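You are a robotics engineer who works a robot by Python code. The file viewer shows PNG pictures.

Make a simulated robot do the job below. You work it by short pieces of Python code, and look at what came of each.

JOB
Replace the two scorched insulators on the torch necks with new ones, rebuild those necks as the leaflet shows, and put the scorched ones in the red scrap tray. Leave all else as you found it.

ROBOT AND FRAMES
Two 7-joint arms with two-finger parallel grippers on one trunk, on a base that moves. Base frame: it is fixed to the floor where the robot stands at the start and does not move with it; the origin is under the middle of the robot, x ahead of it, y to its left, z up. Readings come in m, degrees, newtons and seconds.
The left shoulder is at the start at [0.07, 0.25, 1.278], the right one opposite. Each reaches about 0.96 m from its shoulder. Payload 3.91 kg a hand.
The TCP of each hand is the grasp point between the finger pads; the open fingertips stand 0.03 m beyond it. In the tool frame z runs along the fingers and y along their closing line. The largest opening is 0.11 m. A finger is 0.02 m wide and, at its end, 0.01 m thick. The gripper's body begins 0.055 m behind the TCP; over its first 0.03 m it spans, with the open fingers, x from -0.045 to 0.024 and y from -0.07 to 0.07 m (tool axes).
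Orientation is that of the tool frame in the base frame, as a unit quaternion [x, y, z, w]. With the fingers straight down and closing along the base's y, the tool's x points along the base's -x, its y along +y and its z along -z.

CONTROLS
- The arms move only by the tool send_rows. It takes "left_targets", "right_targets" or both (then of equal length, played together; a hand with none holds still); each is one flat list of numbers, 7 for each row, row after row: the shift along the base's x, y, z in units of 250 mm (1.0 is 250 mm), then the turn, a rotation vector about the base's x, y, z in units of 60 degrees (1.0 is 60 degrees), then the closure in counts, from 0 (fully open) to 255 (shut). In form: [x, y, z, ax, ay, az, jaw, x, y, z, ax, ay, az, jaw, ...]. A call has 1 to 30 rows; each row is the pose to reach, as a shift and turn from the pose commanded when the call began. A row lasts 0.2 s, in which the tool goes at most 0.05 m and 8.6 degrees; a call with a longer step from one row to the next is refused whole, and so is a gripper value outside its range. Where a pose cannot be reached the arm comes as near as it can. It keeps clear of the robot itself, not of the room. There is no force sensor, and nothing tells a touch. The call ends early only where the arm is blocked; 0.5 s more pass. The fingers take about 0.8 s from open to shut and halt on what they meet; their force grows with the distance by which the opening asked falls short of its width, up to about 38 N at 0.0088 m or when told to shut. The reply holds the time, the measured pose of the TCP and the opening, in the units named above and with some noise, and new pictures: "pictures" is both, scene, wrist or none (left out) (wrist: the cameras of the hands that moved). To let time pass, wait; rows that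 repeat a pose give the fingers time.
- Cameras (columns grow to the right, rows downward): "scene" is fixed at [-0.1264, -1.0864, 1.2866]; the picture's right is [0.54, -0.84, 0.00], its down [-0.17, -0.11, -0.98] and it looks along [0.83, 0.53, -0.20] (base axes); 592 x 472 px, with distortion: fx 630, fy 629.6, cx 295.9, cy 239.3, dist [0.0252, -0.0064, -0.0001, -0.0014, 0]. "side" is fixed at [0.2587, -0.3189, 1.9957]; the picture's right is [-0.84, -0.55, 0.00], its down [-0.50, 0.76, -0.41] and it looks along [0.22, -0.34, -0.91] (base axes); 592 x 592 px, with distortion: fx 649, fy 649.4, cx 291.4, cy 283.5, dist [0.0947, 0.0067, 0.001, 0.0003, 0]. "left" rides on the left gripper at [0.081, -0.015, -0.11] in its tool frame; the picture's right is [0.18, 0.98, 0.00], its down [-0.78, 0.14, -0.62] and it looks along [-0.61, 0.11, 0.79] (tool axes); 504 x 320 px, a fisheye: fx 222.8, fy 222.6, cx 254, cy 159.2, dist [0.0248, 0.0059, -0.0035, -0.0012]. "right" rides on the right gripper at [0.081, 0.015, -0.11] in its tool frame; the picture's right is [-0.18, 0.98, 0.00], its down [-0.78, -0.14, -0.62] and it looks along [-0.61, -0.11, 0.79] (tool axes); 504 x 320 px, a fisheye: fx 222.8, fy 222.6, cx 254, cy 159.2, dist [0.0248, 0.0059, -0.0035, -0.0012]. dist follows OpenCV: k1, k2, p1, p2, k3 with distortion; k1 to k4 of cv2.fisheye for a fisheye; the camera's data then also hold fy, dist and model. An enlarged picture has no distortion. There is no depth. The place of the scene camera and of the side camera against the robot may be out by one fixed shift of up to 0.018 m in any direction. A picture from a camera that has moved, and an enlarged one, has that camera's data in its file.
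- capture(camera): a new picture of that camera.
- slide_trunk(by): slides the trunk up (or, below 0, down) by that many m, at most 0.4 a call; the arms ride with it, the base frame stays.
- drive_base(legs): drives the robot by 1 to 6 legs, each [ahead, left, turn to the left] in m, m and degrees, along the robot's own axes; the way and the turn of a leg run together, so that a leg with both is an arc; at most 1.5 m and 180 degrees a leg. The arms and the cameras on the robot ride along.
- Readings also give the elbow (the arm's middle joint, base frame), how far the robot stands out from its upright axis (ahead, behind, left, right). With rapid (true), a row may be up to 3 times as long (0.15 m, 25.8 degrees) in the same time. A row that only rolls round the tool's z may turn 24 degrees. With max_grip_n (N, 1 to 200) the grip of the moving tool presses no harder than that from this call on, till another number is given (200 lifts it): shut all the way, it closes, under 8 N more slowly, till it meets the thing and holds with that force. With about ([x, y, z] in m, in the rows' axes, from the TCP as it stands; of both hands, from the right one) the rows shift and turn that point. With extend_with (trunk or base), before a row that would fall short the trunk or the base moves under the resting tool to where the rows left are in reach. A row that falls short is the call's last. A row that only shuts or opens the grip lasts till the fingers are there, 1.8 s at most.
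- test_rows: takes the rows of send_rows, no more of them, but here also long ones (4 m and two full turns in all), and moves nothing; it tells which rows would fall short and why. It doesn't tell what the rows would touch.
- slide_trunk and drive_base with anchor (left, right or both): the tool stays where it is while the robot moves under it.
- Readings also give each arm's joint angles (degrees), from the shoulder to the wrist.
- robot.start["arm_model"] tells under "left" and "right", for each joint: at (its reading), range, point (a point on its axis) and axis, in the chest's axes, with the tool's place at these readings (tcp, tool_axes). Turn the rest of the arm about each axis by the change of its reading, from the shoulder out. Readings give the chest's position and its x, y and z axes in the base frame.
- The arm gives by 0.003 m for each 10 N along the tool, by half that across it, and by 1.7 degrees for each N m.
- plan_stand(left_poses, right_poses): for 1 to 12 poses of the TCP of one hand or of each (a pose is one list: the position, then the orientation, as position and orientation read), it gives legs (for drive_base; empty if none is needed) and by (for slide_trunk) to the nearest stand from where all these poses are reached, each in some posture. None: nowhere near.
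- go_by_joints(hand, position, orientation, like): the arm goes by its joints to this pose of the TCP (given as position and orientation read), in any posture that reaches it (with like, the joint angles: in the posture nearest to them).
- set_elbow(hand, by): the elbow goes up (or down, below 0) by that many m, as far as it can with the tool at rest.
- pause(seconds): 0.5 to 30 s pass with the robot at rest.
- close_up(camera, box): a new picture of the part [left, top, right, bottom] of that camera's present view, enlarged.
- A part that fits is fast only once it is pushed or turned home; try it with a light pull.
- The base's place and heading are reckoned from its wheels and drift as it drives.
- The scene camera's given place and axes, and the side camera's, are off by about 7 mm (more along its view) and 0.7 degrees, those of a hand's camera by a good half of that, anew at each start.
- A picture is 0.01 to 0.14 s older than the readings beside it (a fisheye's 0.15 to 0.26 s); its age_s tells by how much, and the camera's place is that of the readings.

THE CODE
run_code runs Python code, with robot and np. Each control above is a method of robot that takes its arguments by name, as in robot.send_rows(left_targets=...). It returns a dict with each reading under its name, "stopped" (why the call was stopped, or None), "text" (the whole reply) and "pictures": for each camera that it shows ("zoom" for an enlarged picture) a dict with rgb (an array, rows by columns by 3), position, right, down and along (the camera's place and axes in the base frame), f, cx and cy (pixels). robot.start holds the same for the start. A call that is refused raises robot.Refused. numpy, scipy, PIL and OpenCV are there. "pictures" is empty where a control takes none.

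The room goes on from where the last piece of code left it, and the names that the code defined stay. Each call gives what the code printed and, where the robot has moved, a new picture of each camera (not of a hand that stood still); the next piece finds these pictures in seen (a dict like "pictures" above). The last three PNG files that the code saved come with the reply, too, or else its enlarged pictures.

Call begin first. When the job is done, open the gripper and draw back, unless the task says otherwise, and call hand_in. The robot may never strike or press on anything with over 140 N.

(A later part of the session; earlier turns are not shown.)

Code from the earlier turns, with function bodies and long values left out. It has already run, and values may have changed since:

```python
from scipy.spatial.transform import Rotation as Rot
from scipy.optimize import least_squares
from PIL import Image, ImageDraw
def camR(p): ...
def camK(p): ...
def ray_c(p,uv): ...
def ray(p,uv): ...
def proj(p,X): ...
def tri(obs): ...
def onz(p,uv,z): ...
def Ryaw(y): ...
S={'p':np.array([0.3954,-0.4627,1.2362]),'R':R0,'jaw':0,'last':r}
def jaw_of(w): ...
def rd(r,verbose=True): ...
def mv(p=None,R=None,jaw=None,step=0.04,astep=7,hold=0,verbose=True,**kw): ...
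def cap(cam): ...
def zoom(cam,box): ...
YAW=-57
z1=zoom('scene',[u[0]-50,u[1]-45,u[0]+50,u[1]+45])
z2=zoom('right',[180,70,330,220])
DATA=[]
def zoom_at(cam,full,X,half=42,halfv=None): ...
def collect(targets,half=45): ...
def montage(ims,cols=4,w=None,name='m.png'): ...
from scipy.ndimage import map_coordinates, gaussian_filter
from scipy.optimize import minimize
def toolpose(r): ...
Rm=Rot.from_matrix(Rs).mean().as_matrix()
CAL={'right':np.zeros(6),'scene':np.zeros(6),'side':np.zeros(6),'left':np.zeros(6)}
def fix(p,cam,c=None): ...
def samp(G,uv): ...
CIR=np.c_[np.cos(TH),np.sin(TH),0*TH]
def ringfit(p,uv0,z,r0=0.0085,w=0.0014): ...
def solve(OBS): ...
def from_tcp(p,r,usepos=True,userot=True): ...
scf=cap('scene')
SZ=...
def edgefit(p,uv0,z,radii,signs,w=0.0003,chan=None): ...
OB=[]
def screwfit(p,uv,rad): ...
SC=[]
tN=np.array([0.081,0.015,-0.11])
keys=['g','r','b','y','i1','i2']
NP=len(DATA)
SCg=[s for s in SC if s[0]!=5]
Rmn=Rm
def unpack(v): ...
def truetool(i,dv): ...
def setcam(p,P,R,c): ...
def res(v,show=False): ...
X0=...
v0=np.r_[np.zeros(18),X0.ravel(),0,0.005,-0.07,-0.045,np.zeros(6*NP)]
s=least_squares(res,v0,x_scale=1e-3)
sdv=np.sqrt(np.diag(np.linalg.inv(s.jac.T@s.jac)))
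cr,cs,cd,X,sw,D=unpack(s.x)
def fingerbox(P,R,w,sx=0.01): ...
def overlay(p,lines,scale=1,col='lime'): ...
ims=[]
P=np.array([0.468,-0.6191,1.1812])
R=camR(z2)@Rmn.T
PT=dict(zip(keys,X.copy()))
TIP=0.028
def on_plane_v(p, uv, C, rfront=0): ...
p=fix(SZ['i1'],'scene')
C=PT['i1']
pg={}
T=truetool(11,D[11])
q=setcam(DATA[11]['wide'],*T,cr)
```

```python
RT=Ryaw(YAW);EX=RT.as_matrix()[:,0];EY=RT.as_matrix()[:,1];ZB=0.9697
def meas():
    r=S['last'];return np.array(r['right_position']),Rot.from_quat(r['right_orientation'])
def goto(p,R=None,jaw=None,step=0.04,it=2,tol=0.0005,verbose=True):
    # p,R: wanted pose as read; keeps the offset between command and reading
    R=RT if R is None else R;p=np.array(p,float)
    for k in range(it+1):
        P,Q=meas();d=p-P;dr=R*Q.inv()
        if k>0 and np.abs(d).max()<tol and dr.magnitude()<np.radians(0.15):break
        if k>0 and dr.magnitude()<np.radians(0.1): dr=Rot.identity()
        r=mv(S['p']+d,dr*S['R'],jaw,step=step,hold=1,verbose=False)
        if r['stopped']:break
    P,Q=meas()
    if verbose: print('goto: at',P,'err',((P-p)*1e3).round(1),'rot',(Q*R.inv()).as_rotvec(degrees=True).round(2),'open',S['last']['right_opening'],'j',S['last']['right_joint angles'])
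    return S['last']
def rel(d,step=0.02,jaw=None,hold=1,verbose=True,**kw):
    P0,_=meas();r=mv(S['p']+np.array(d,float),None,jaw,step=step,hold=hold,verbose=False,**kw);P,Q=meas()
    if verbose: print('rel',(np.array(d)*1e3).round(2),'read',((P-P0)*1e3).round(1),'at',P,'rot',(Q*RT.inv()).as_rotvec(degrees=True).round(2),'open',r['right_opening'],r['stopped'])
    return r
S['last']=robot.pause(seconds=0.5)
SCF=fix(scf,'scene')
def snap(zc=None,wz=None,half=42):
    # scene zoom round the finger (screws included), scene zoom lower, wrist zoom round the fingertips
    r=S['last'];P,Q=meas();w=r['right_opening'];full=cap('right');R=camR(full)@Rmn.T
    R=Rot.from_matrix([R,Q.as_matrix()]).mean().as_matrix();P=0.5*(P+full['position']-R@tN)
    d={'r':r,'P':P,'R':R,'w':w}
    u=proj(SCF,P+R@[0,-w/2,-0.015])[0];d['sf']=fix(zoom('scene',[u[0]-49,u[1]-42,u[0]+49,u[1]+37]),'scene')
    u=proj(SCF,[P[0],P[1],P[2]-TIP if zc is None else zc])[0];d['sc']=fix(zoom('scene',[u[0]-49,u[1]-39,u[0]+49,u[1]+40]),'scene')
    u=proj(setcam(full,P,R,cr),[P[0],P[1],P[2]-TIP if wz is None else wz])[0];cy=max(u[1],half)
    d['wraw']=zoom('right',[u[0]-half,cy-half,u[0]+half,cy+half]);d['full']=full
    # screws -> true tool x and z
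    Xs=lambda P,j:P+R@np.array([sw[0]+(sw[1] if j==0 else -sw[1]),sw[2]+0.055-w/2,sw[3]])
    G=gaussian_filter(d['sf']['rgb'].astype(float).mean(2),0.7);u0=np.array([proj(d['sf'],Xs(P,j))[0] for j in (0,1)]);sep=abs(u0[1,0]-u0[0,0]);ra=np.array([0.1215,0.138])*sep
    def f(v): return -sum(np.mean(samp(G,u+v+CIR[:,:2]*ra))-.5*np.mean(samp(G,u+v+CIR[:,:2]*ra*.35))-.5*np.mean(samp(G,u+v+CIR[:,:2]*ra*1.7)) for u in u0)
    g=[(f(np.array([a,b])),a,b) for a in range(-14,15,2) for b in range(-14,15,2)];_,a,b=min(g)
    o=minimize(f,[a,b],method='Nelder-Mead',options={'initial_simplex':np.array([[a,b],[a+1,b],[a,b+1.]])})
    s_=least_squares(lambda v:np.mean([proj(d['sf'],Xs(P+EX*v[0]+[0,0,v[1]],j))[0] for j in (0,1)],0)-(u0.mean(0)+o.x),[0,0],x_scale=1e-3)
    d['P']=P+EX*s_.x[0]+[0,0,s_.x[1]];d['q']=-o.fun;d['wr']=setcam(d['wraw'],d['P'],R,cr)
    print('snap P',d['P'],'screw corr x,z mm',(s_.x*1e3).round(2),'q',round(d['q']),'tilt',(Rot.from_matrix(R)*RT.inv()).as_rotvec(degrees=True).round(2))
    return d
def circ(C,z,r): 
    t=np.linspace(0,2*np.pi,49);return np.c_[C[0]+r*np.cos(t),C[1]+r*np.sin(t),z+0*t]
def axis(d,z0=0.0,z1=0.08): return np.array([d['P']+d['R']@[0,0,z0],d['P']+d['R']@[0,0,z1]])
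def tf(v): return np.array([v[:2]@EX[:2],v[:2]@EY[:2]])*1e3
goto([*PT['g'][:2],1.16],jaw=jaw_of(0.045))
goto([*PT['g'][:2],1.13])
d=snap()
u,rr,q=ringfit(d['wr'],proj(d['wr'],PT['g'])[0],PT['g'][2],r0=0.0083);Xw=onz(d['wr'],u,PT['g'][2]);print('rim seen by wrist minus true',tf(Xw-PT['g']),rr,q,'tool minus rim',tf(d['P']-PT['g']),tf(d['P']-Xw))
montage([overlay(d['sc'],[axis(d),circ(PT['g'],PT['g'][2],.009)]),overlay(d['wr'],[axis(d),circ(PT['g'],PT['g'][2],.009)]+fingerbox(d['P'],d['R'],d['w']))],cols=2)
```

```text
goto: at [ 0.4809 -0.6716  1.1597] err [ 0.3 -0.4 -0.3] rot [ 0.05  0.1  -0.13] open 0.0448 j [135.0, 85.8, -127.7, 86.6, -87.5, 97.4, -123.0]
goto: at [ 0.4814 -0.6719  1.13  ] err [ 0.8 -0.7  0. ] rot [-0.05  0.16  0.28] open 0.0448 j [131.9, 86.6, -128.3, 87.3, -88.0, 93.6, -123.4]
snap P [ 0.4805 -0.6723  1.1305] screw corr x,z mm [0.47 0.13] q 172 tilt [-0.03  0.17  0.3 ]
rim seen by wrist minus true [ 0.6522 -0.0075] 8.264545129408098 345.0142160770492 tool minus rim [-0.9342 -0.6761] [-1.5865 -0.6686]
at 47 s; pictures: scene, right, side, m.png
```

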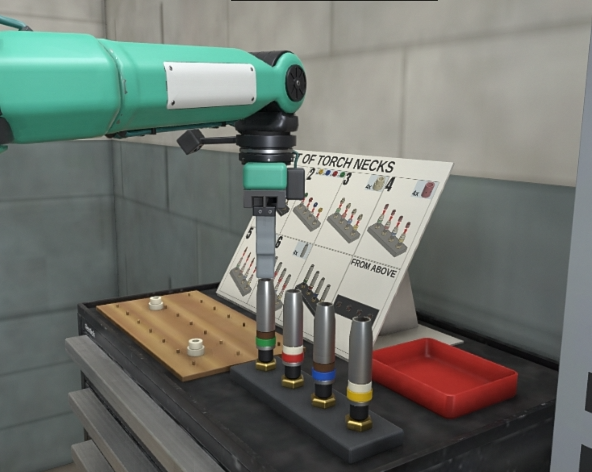

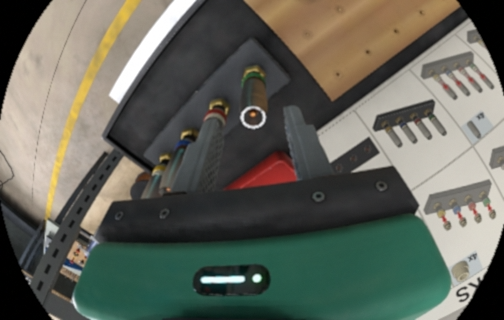

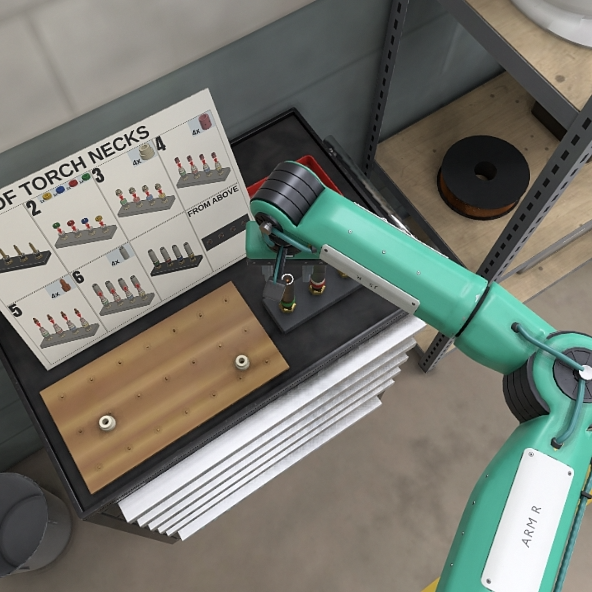

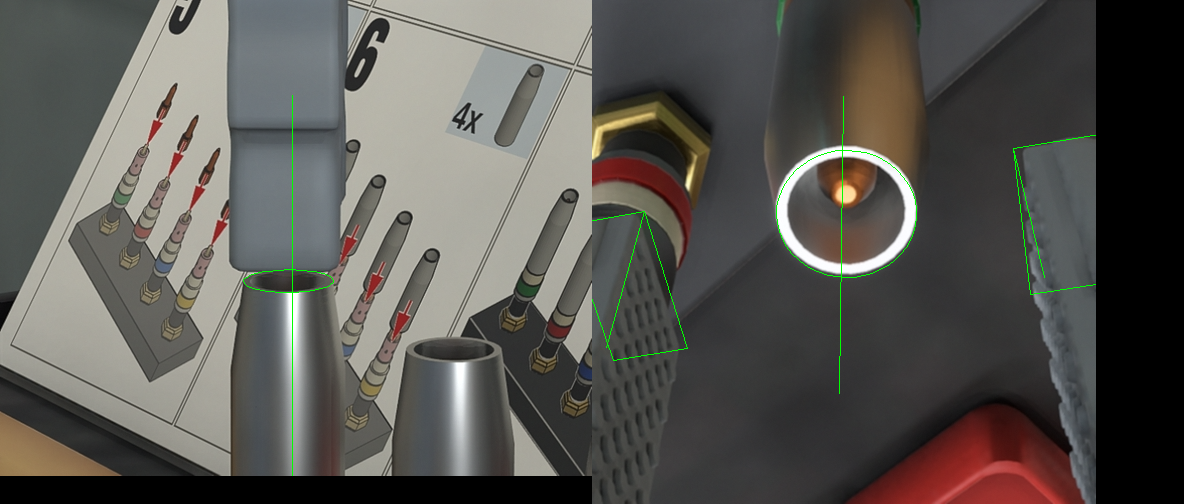

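```python
def sil(p,C,r,z0,z1,win=0.002,n=30,dirv=(0,0,1)):
    # lateral places (mm, + to the right as the camera faces C) of both outlines of an upright cylinder
    o=p['position'];nv=np.r_[C[0]-o[0],C[1]-o[1],0];L=np.linalg.norm(nv);nv/=L;t=np.array([nv[1],-nv[0],0])
    img=gaussian_filter(p['rgb'].astype(float),(0.7,0.7,0));zs_=np.linspace(z0,z1,n);out=[];qs=[]
    for sg in (-1,1):
        offs=np.arange(-win,win+1e-9,0.00004);a=np.arcsin(r/L);base=np.array([C[0],C[1],0])+sg*r*np.cos(a)*t-r*np.sin(a)*nv
        pts=base[None,None]+offs[:,None,None]*t+zs_[None,:,None]*np.array([0,0,1.])
        uv=proj(p,pts.reshape(-1,3));v=np.stack([samp(img[...,c],uv) for c in range(3)],-1).reshape(len(offs),n,3)
        g=np.linalg.norm(v[6:]-v[:-6],axis=2);g=np.sqrt(g).mean(1);k=np.argmax(g);out.append(offs[3:-3][k]*1e3);qs.append(g[k]**2)
    return np.mean(out),r*1e3+(out[1]-out[0])/2,t,np.round(qs)
def silxy(obs):
    # obs: (pic,C,r,z0,z1) -> xy of the axis
    A=[];b=[];txt=''
    for p,C,r,z0,z1,*w in obs:
        m,rr,t,q=sil(p,C,r,z0,z1,*w);A.append(t[:2]);b.append(t[:2]@C[:2]+m/1e3);txt+=f' [off {m:.2f} r {rr:.2f} q {q}]'
    xy=np.linalg.lstsq(np.array(A),np.array(b),rcond=None)[0];print('  sil',txt);return xy
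rel(np.r_[(EX*0.0003+EY*0.0007)[:2],-0.060],step=0.015)
d=snap(zc=1.045,wz=1.06)
C=PT['g'];xy=silxy([(d['sc'],C,.0115,1.031,1.036),(d['wr'],C,.0115,1.04,1.07)]);print('nozzle-true',tf(xy-C[:2]),'tool-nozzle',tf(d['P'][:2]-xy))
montage([overlay(d['sc'],[axis(d),circ(xy,1.0304,.0115)]),overlay(d['wr'],[axis(d),circ(xy,1.0304,.0115),circ(xy,1.073,.0115)]+fingerbox(d['P'],d['R'],d['w']))],cols=2)
```

```text
rel [  0.42   0.63 -60.  ] read [  0.5   0.9 -61.4] at [ 0.4819 -0.671   1.0686] rot [-0.05  0.16  0.28] open 0.0448 None
snap P [ 0.4814 -0.6716  1.0699] screw corr x,z mm [0.08 0.78] q 142 tilt [-0.04  0.12  0.33]
  sil  [off -0.26 r 11.60 q [30. 95.]] [off 0.22 r 11.28 q [7. 8.]]
nozzle-true [ 0.2539 -0.1721] tool-nozzle [-1.0893  0.6677]
at 49 s; pictures: scene, right, side, m.png
```

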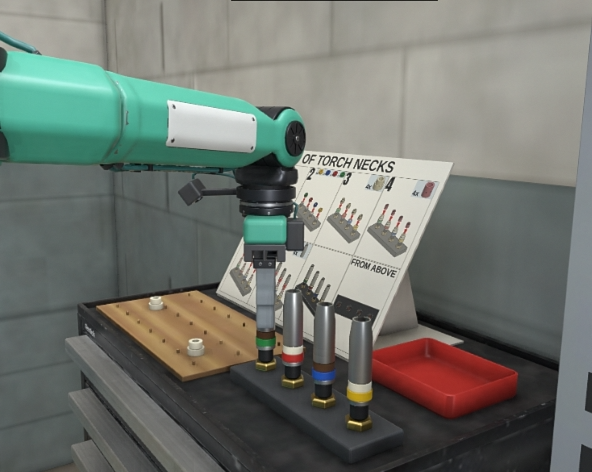

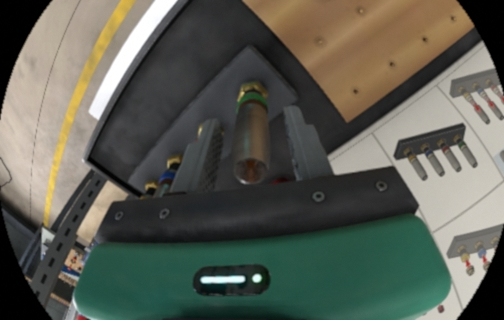

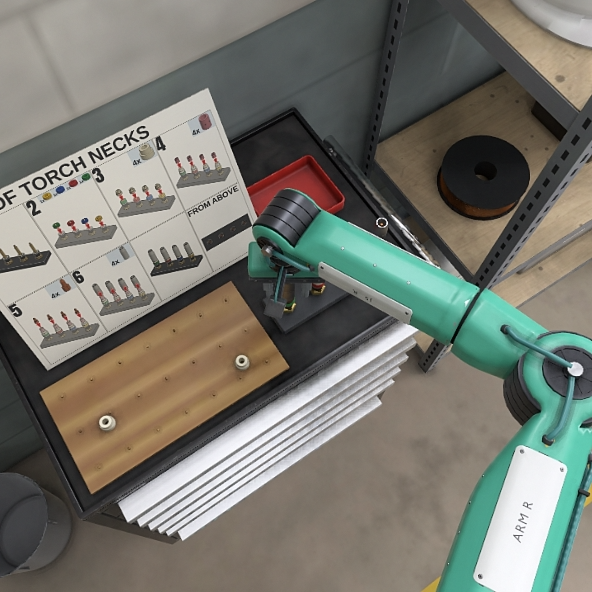

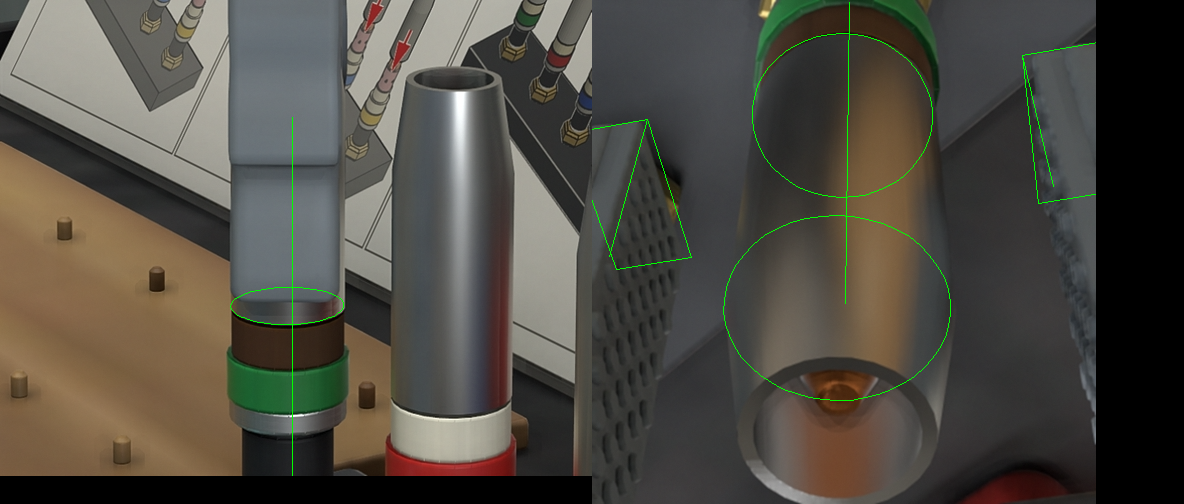

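```python
REF={'holder':zoom('scene',[225,345,410,470])}
rel(-EY*0.0006+EX*0.0003)
d=snap(zc=1.045,wz=1.06);xy=silxy([(d['sc'],C,.0115,1.031,1.036),(d['wr'],C,.0115,1.04,1.07)]);print('tool-nozzle',tf(d['P'][:2]-xy))
rel([0,0,0],jaw=255,hold=3,max_grip_n=25)
d=snap(zc=1.045,wz=1.06);xy=silxy([(d['sc'],C,.0115,1.031,1.036),(d['wr'],C,.0115,1.04,1.07)]);print('tool-nozzle',tf(d['P'][:2]-xy));d0=d
LOG={'g_noz':{'cmd':S['p'].copy(),'d':d}}
rel([0,0,0.004],step=0.002)
d=snap(zc=1.045,wz=1.06)
montage([d0['sc'],d['sc'],overlay(d0['wr'],[axis(d0)]),overlay(d['wr'],[axis(d)])],cols=2)
```

```text
rel [-0.67 -0.08  0.  ] read [-3.   0.4  0.1] at [ 0.4789 -0.6706  1.0687] rot [-0.05  0.16  0.28] open 0.0448 None
snap P [ 0.4802 -0.6725  1.0695] screw corr x,z mm [-0.66  0.42] q 142 tilt [-0.03  0.1   0.3 ]
  sil  [off -0.36 r 11.66 q [29. 99.]] [off 1.20 r 11.38 q [7. 8.]]
tool-nozzle [-1.1986  0.2038]
rel [0. 0. 0.] read [0.3 0.4 0.5] at [ 0.4792 -0.6702  1.0692] rot [ 0.2  -0.11  0.28] open 0.0228 None
snap P [ 0.4805 -0.6721  1.0699] screw corr x,z mm [-1.73  0.36] q 128 tilt [ 0.16 -0.12  0.3 ]
  sil  [off -0.20 r 11.50 q [ 25. 102.]] [off 0.66 r 11.44 q [58. 28.]]
tool-nozzle [-0.8976  0.0662]
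rel [0. 0. 4.] read [0. 0. 0.] at [ 0.4792 -0.6702  1.0692] rot [ 0.26 -0.01  0.28] open 0.0228 None
snap P [ 0.4805 -0.6721  1.0699] screw corr x,z mm [-1.74  0.38] q 132 tilt [ 0.21 -0.03  0.29]
at 52 s; pictures: scene, right, side, m.png
```

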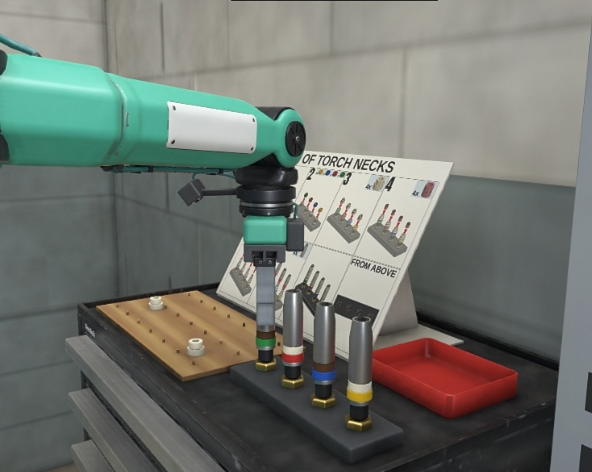

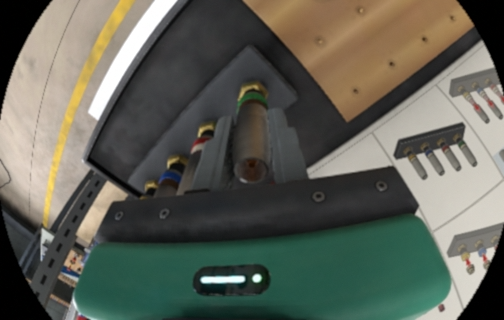

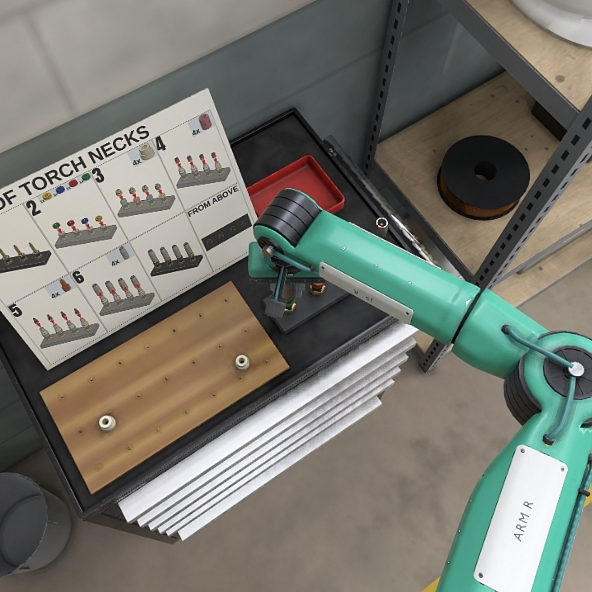

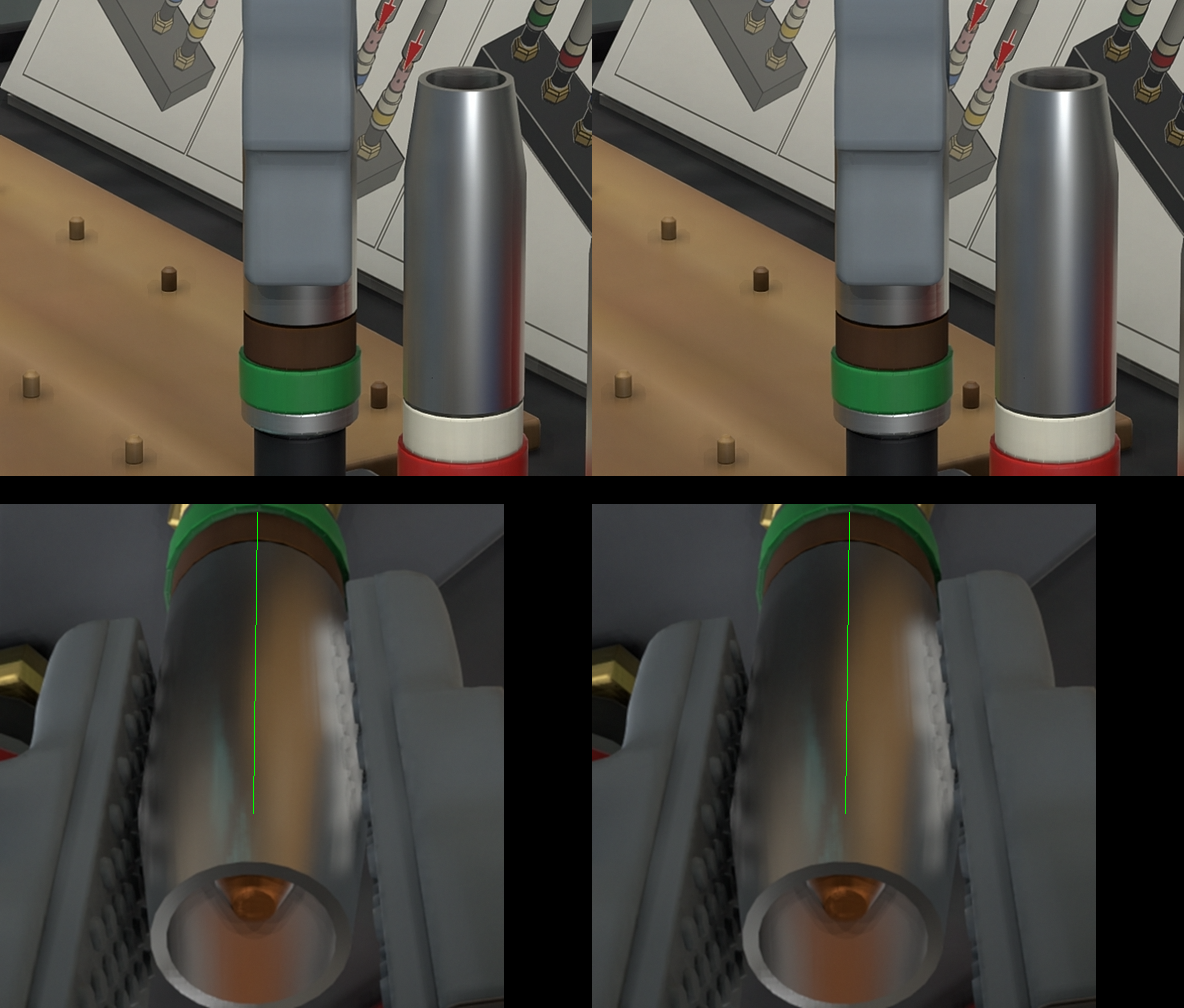

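```python
ims=[]
for k in range(3):
    rel([0,0,0.002],step=0.002)
    d=snap(zc=1.045,wz=1.06);ims.append(d['sc'])
    if d['P'][2]>1.0715:break
montage(ims,cols=3,w=450)
```

```text
rel [0. 0. 2.] read [ 1.8 -1.2  2. ] at [ 0.481  -0.6714  1.0712] rot [ 0.2  -0.11  0.28] open 0.0228 None
snap P [ 0.4807 -0.672   1.0714] screw corr x,z mm [-0.01 -0.37] q 130 tilt [ 0.17 -0.13  0.27]
rel [0. 0. 2.] read [ 0.2 -0.9  3. ] at [ 0.4812 -0.6723  1.0742] rot [ 0.25 -0.26  0.28] open 0.0228 None
snap P [ 0.4806 -0.672   1.0743] screw corr x,z mm [ 0.62 -0.48] q 131 tilt [ 0.17 -0.19  0.33]
at 53 s; pictures: scene, right, side, m.png
```

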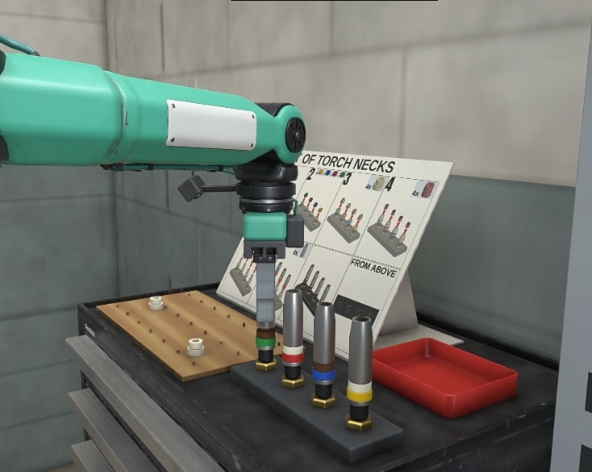

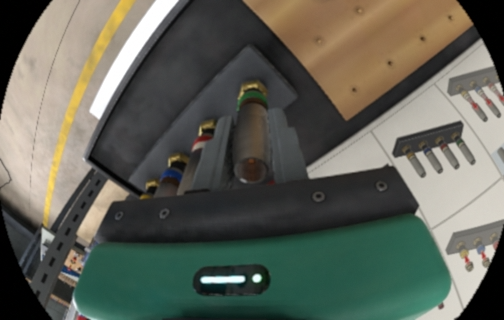

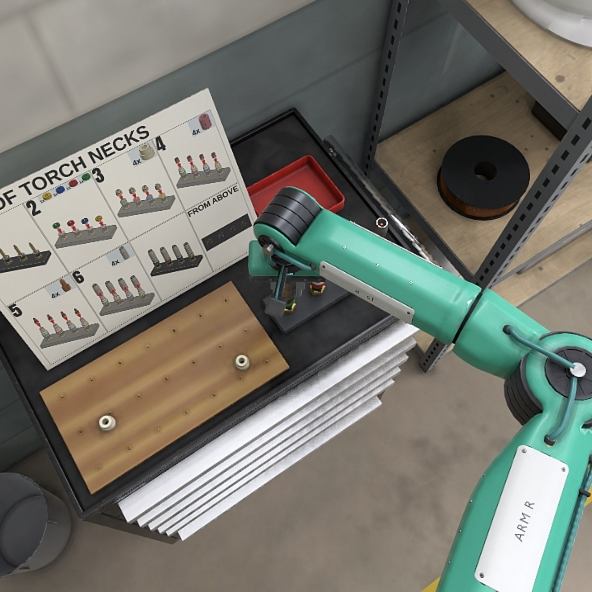

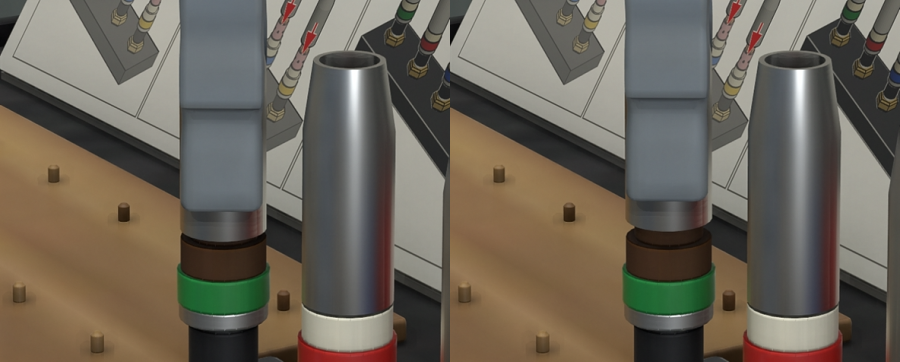

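```python
rel([0,0,0.012],step=0.003)
d1=snap(zc=1.05,wz=1.05)
rel([0,0,0.058],step=0.008)
d=snap(zc=1.075,wz=1.08)
print(d['P']-LOG['g_noz']['d']['P'],S['p']-LOG['g_noz']['cmd'])
montage([d1['sc'],d['sc'],overlay(d['wr'],[axis(d)])],cols=3)
```

```text
rel [ 0.  0. 12.] read [-2.   1.9 20.3] at [ 0.4792 -0.6704  1.0945] rot [ 0.09 -0.31  0.28] open 0.0228 None
snap P [ 0.4799 -0.6717  1.0945] screw corr x,z mm [-0.7  -0.48] q 138 tilt [ 0.06 -0.27  0.3 ]
rel [ 0.  0. 58.] read [ 1.3 -1.7 53.1] at [ 0.4805 -0.6721  1.1476] rot [ 0.15 -0.21  0.13] open 0.0228 None
snap P [ 0.4804 -0.6725  1.1482] screw corr x,z mm [0.21 0.46] q 168 tilt [ 0.06 -0.17  0.2 ]
[-0.0001 -0.0003  0.0783] [0.    0.    0.078]
at 57 s; pictures: scene, right, side, m.png
```

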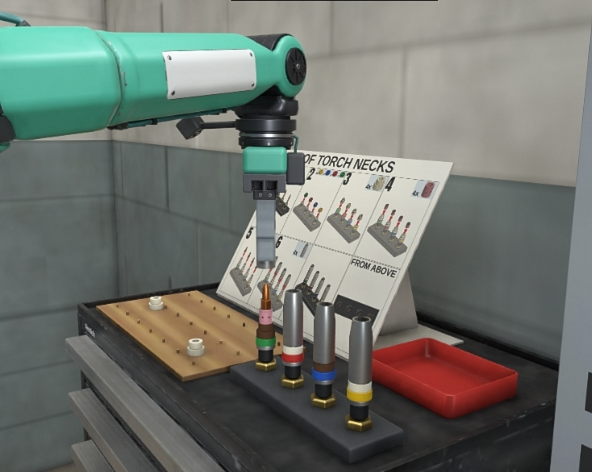

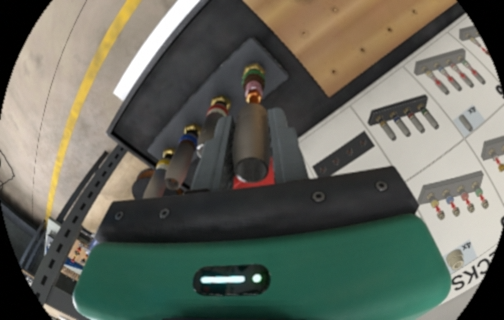

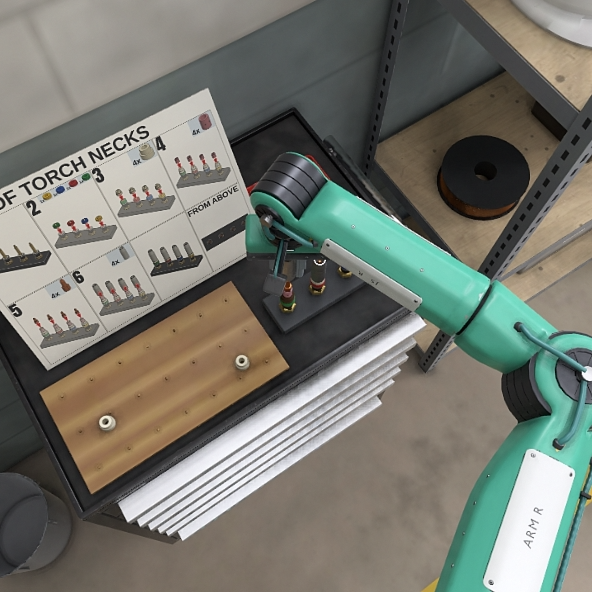

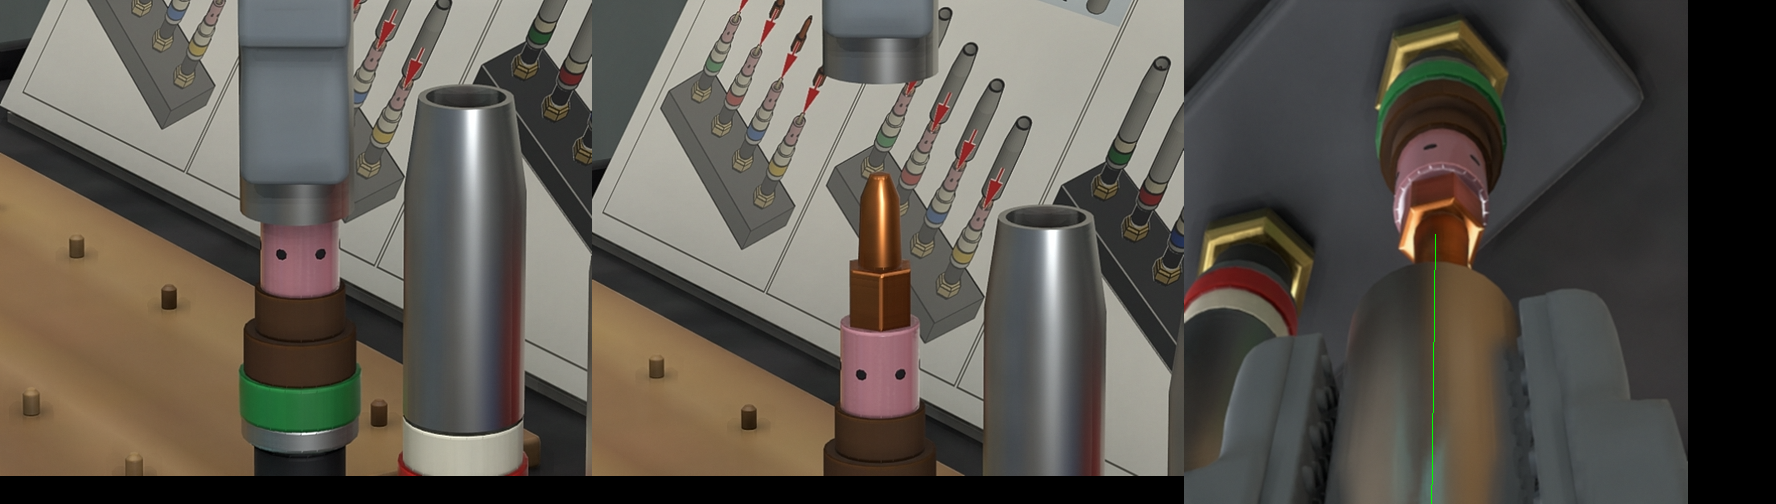

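```python
p=d['sc'];C=PT['g']
for nm,uv,rf in [('tip top',(288,174),0),('tip L',(267,250),0),('tip R',(310,250),0),('hex top front',(289,272),.0069),('hex bot front',(289,331),.0069),('hexL',(258,300),0),('hexR',(318,300),0),('hex corner',(289,300),.0069),('dif top front',(288,335),.008),('dif bot front',(288,417),.008),('difL',(248,370),0),('difR',(328,370),0),('insL',(243,430),0),('insR',(333,430),0),('ins fl front',(288,461),.0092),('noz bot',(289,84),.0115)]: print(nm,np.array(on_plane_v(p,uv,C,rf))*1e3)
print('TCP z',d['P'][2])
OFF=S['p']-d['P'];print(OFF)
def go(p,R=None,jaw=None,step=0.04,hold=1):
    r=mv(np.array(p,float)+OFF,None if R is None else R*RT.inv()*RC,jaw,step=step,hold=hold,verbose=False);P,Q=meas()
    print('go',np.round(p,4),'read err',((P-p)*1e3).round(1),'rot',(Q*(R or RT).inv()).as_rotvec(degrees=True).round(2),'open',r['right_opening'],'j',r['right_joint angles'],r['stopped']);return r
RC=S['R'];print((RC*RT.inv()).as_rotvec(degrees=True))
# peg grid
T=truetool(11,D[11]);q=setcam(DATA[11]['wide'],*T,cr);A=[];b=[]
for n,uv in [('a0',(169,412)),('a1',(148.5,340)),('a2',(122,245.5)),('a3',(85,119)),('m0',(269.5,402.5)),('m1',(261.5,326.5)),('m2',(251,228)),('m3',(237,96)),('k0',(374,392.5)),('k1',(380,314)),('k2',(387,210.5)),('k3',(398,70))]:
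    A.append([1,'amk'.index(n[0]),int(n[1])]);b.append(onz(q,uv,0.9742)[:2])
G_=np.linalg.lstsq(np.array(A,float),np.array(b),rcond=None)[0];print(G_,np.abs(np.array(A)@G_-b).max())
PEG={f'{r_}{j}':np.array([1,i,j])@G_ for i,r_ in enumerate('amk') for j in range(7)}
go([*PEG['m0'],1.148]);go([*PEG['m0'],ZB+0.0395+0.012])
d=snap(zc=0.985,wz=0.985)
montage([overlay(d['sc'],[axis(d),circ(PEG['m0'],ZB,.0115)]),overlay(d['wr'],[axis(d),circ(PEG['m0'],ZB,.0115)])],cols=2)
```

```text
tip top [  -0.1034 1087.0945]
tip L [  -4.3456 1071.2981]
tip R [   4.3132 1071.2508]
hex top front [   0.0785 1068.7059]
hex bot front [   0.0676 1056.4264]
hexL [  -6.1821 1060.8367]
hexR [   5.9311 1060.7624]
hex corner [   0.0733 1062.8877]
dif top front [  -0.1333 1055.9366]
dif bot front [  -0.1493 1038.7638]
difL [  -8.2423 1046.0997]
difR [   7.9674 1045.9851]
insL [  -9.2947 1033.3798]
insR [   8.9983 1033.2356]
ins fl front [  -0.1577 1029.9072]
noz bot [   0.1118 1108.4522]
TCP z 1.148220160104012
[ 0.0016  0.0001 -0.0024]
[ 0.0462 -0.157   0.2088]
[[ 0.4587 -0.5726]
 [ 0.0588 -0.026 ]
 [ 0.0198  0.0452]] 0.0002614081864048545
go [ 0.5175 -0.5985  1.148 ] read err [-0.8  0.8 -0.9] rot [ 0.15 -0.21  0.13] open 0.0228 j [124.7, 80.4, -121.3, 92.1, -84.5, 92.5, -113.0] None
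go [ 0.5175 -0.5985  1.0212] read err [-0.4 -0.4 -0.9] rot [ 0.05 -0.16  0.28] open 0.0228 j [110.6, 79.8, -124.2, 91.6, -86.8, 75.6, -113.0] None
snap P [ 0.5166 -0.5988  1.0205] screw corr x,z mm [0.42 0.08] q 106 tilt [ 0.07 -0.13  0.32]
at 59 s; pictures: scene, right, side, m.png
```

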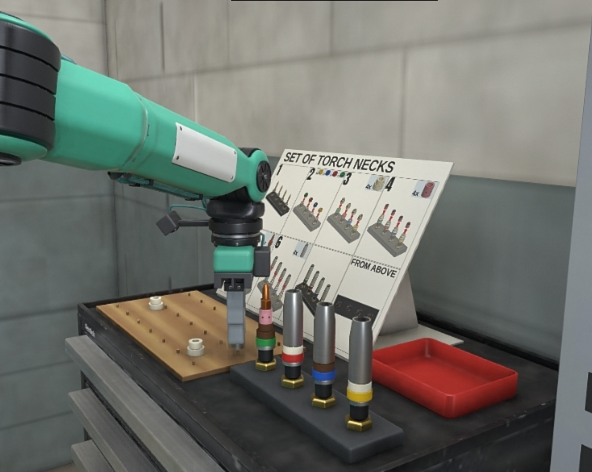

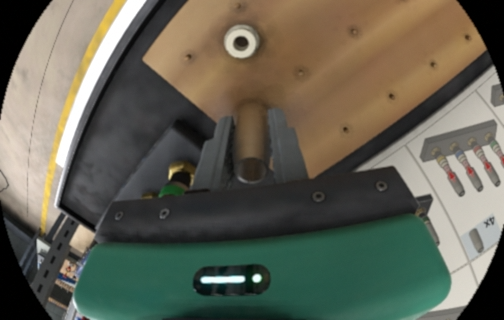

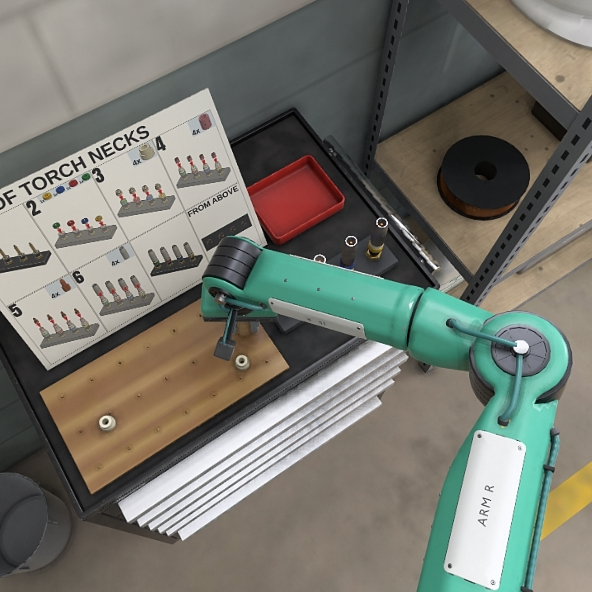

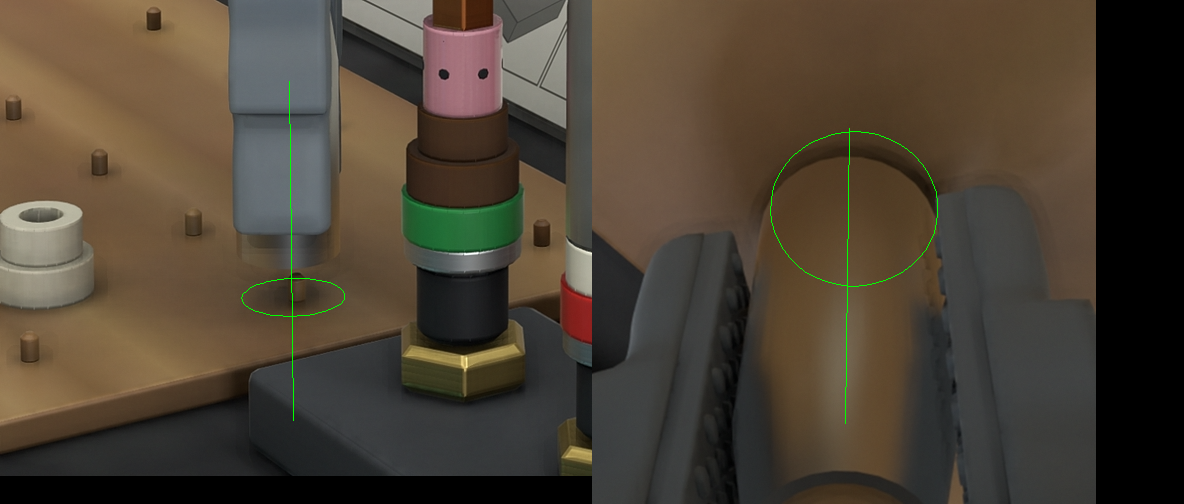

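```python
rel(np.r_[(-EX*0.0012)[:2],-0.009],step=0.003)
d=snap(zc=0.985,wz=0.985);gap=d['P'][2]-0.0397-ZB;print('gap',gap)
rel([0,0,-gap-0.0005],step=0.001,hold=2)
d1=snap(zc=0.985,wz=0.985);print('gap',d1['P'][2]-0.0397-ZB)
montage([overlay(d['sc'],[circ(d['P']+EX*.001,ZB,.0115)]),d1['sc']],cols=2)
```

```text
rel [ 0.65 -1.01 -9.  ] read [ 0.1  1.2 -9.1] at [ 0.5172 -0.5977  1.0112] rot [ 0.1  -0.05  0.13] open 0.0228 None
snap P [ 0.5175 -0.5994  1.0115] screw corr x,z mm [-0.89  0.  ] q 104 tilt [ 0.08 -0.07  0.22]
gap 0.00207171290900654
rel [ 0.    0.   -2.57] read [ 0.5 -0.6 -2.1] at [ 0.5177 -0.5983  1.0091] rot [ 0.15 -0.21  0.28] open 0.0228 None
snap P [ 0.5175 -0.5993  1.0094] screw corr x,z mm [-0.15 -0.24] q 104 tilt [ 0.14 -0.14  0.29]
gap -4.1565345962113476e-05
at 61 s; pictures: scene, right, side, m.png
```

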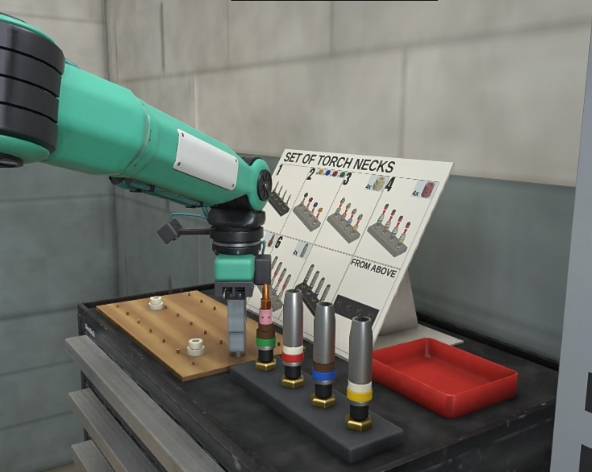

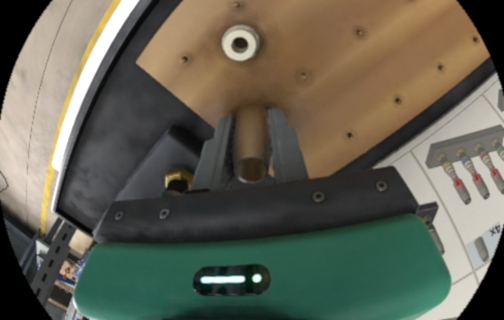

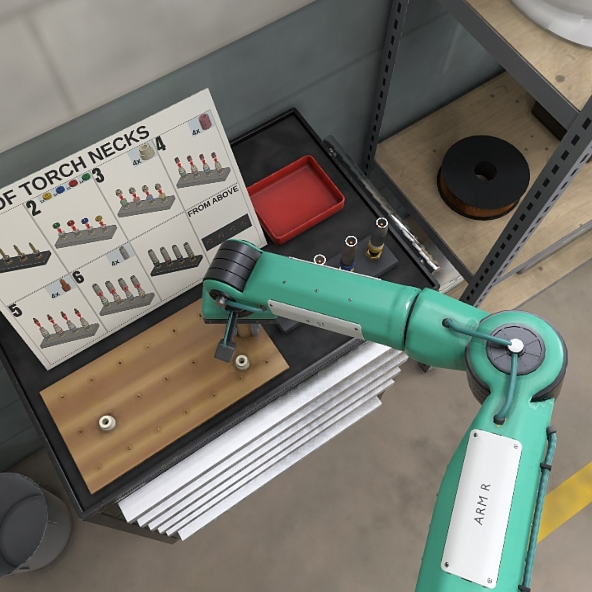

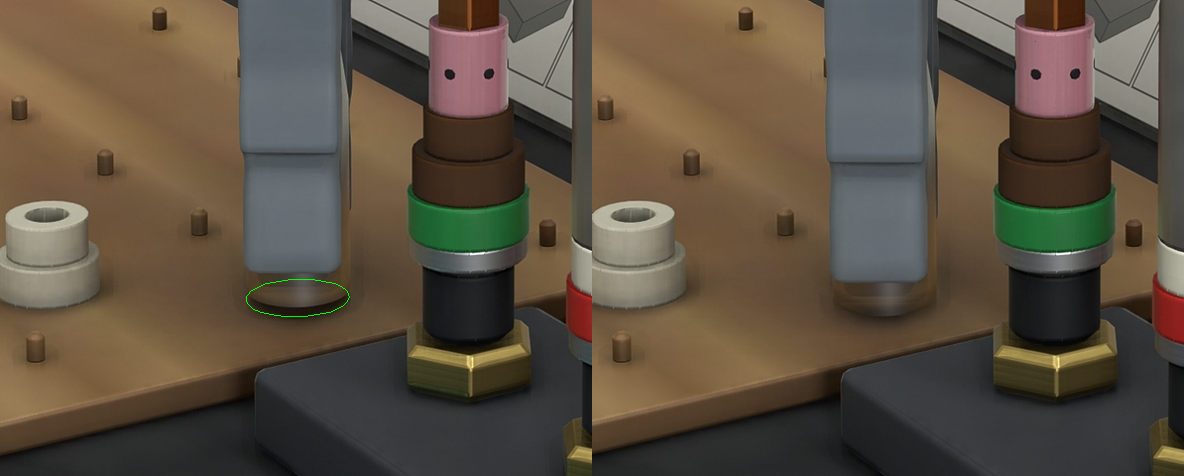

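```python
PARK={'g_noz':{'cmd':S['p'].copy(),'P':d1['P'].copy()}}
rel([0,0,0],jaw=jaw_of(0.040),hold=2)
rel([0,0,0.06],step=0.012)
d2=snap(zc=1.0,wz=1.03)
go([*PEG['m0'],1.15])
C=PT['b'];go([*(C[:2]-EX[:2]*.0008),1.15]);go([*(C[:2]-EX[:2]*.0008),1.125])
d=snap()
u,rr,q=ringfit(d['wr'],proj(d['wr'],C)[0],C[2],r0=0.0083);Xw=onz(d['wr'],u,C[2]);print('tool minus rim',tf(d['P']-C),tf(d['P']-Xw),rr,q)
montage([d2['sc'],overlay(d['sc'],[axis(d),circ(C,C[2],.009)]),overlay(d['wr'],[axis(d),circ(C,C[2],.009)])],cols=3,w=450)
```

```text
rel [0. 0. 0.] read [ 1.  -0.8  0.3] at [ 0.5187 -0.5991  1.0094] rot [ 0.15 -0.21  0.28] open 0.0399 None
rel [ 0.  0. 60.] read [-1.6  1.1 61.1] at [ 0.5171 -0.598   1.0705] rot [ 0.15 -0.21  0.28] open 0.0399 None
snap P [ 0.5182 -0.5984  1.0698] screw corr x,z mm [-0.44 -0.63] q 134 tilt [ 0.18 -0.16  0.32]
go [ 0.5175 -0.5985  1.15  ] read err [ 0.5  0.1 -0.8] rot [ 0.2  -0.11  0.28] open 0.0399 j [118.4, 80.8, -113.6, 91.8, -85.4, 94.0, -113.0] None
go [ 0.4328 -0.7816  1.15  ] read err [ 1.2 -0.2 -0.2] rot [ 0.2  -0.11  0.28] open 0.0399 j [116.7, 90.6, -106.9, 73.4, -92.9, 99.1, -140.7] None
go [ 0.4328 -0.7816  1.125 ] read err [-0.5  2.1 -0.8] rot [ 0.1  -0.05  0.13] open 0.0399 j [114.2, 91.1, -108.1, 74.0, -92.0, 95.6, -140.4] None
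snap P [ 0.4329 -0.7813  1.124 ] screw corr x,z mm [-1.53 -0.58] q 174 tilt [ 0.08 -0.03  0.19]
tool minus rim [-0.5761  0.1719] [-0.8833  0.5433] 8.27132496861487 325.52274474038745
at 67 s; pictures: scene, right, side, m.png
```

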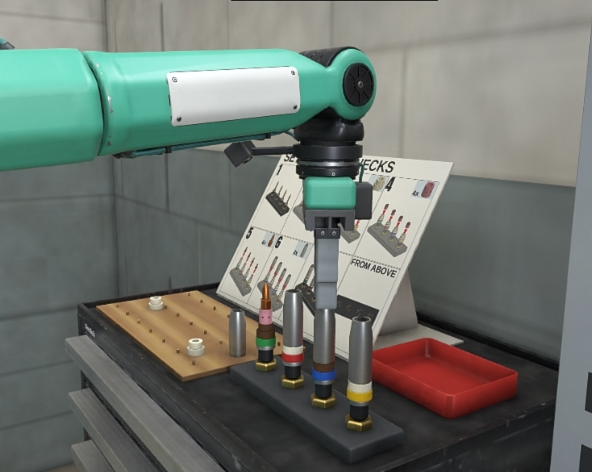

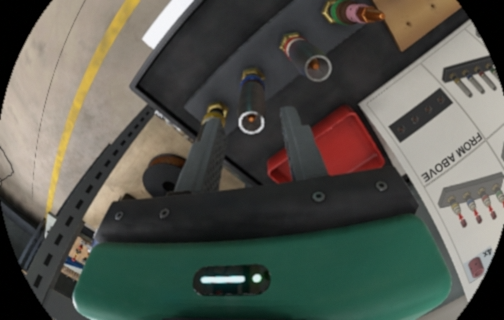

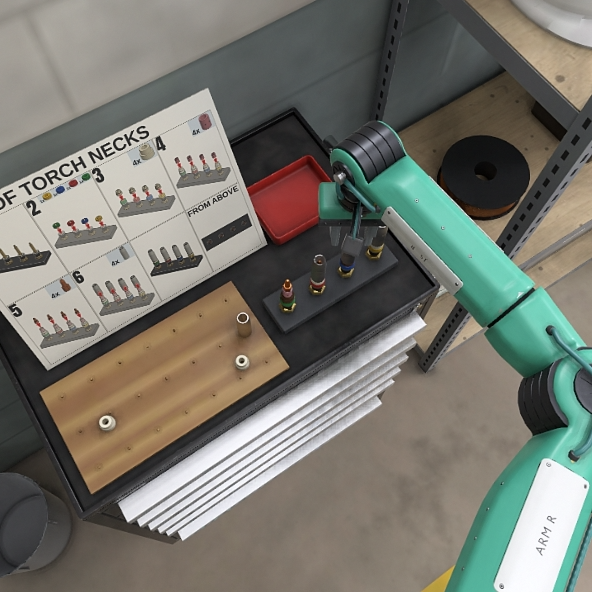

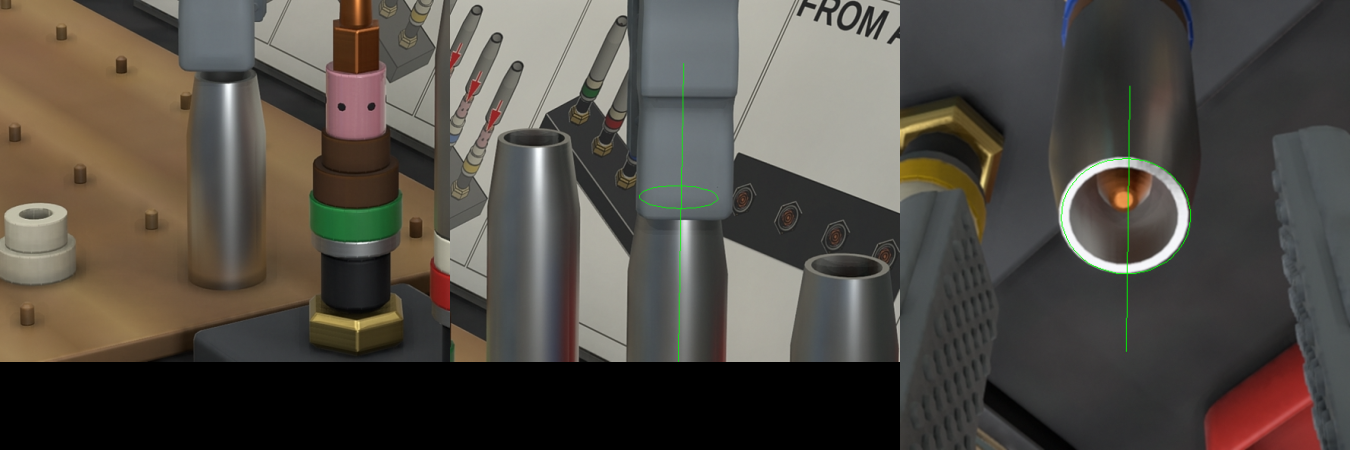

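```python
rel(np.r_[(-EY*0.0005)[:2],1.070-d['P'][2]],step=0.012)
d=snap(zc=1.045,wz=1.06);xy=silxy([(d['sc'],C,.0115,1.031,1.036),(d['wr'],C,.0115,1.04,1.07)]);e=tf(d['P'][:2]-xy);print('tool-nozzle',e)
if abs(e[1])>0.3: rel(-EY*e[1]/1e3)
rel([0,0,0],jaw=255,hold=3)
d0=snap(zc=1.045,wz=1.06);xy=silxy([(d0['sc'],C,.0115,1.031,1.036),(d0['wr'],C,.0115,1.04,1.07)]);print('tool-nozzle',tf(d0['P'][:2]-xy))
LOG['b_noz']={'cmd':S['p'].copy(),'d':d0}
rel([0,0,0.012],step=0.002)
d=snap(zc=1.045,wz=1.06)
montage([d0['sc'],d['sc'],overlay(d['wr'],[axis(d)])],cols=3,w=450)
```

```text
rel [ -0.42  -0.27 -54.02] read [ -1.3  -0.3 -54.6] at [ 0.431  -0.7798  1.0696] rot [0.16 0.05 0.28] open 0.0399 None
snap P [ 0.4314 -0.7814  1.0697] screw corr x,z mm [-0.56 -0.49] q 142 tilt [0.15 0.05 0.33]
  sil  [off 0.12 r 11.78 q [40. 35.]] [off 0.98 r 11.68 q [ 9. 11.]]
tool-nozzle [ 0.1645 -0.1174]
rel [0. 0. 0.] read [ 1.9 -1.4  0.8] at [ 0.4329 -0.7812  1.0704] rot [ 0.05 -0.16  0.13] open 0.0228 None
snap P [ 0.4328 -0.781   1.0702] screw corr x,z mm [-0.12 -0.2 ] q 130 tilt [ 0.04 -0.12  0.2 ]
  sil  [off 0.04 r 11.66 q [37. 28.]] [off -0.54 r 11.76 q [21. 46.]]
tool-nozzle [-0.244  -0.2281]
rel [ 0.  0. 12.] read [-0.7  0.1 10.6] at [ 0.4322 -0.7811  1.081 ] rot [ 0.1  -0.05  0.13] open 0.0228 None
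snap P [ 0.4322 -0.7818  1.0819] screw corr x,z mm [0.14 0.01] q 133 tilt [ 0.11 -0.    0.2 ]
at 72 s; pictures: scene, right, side, m.png
```

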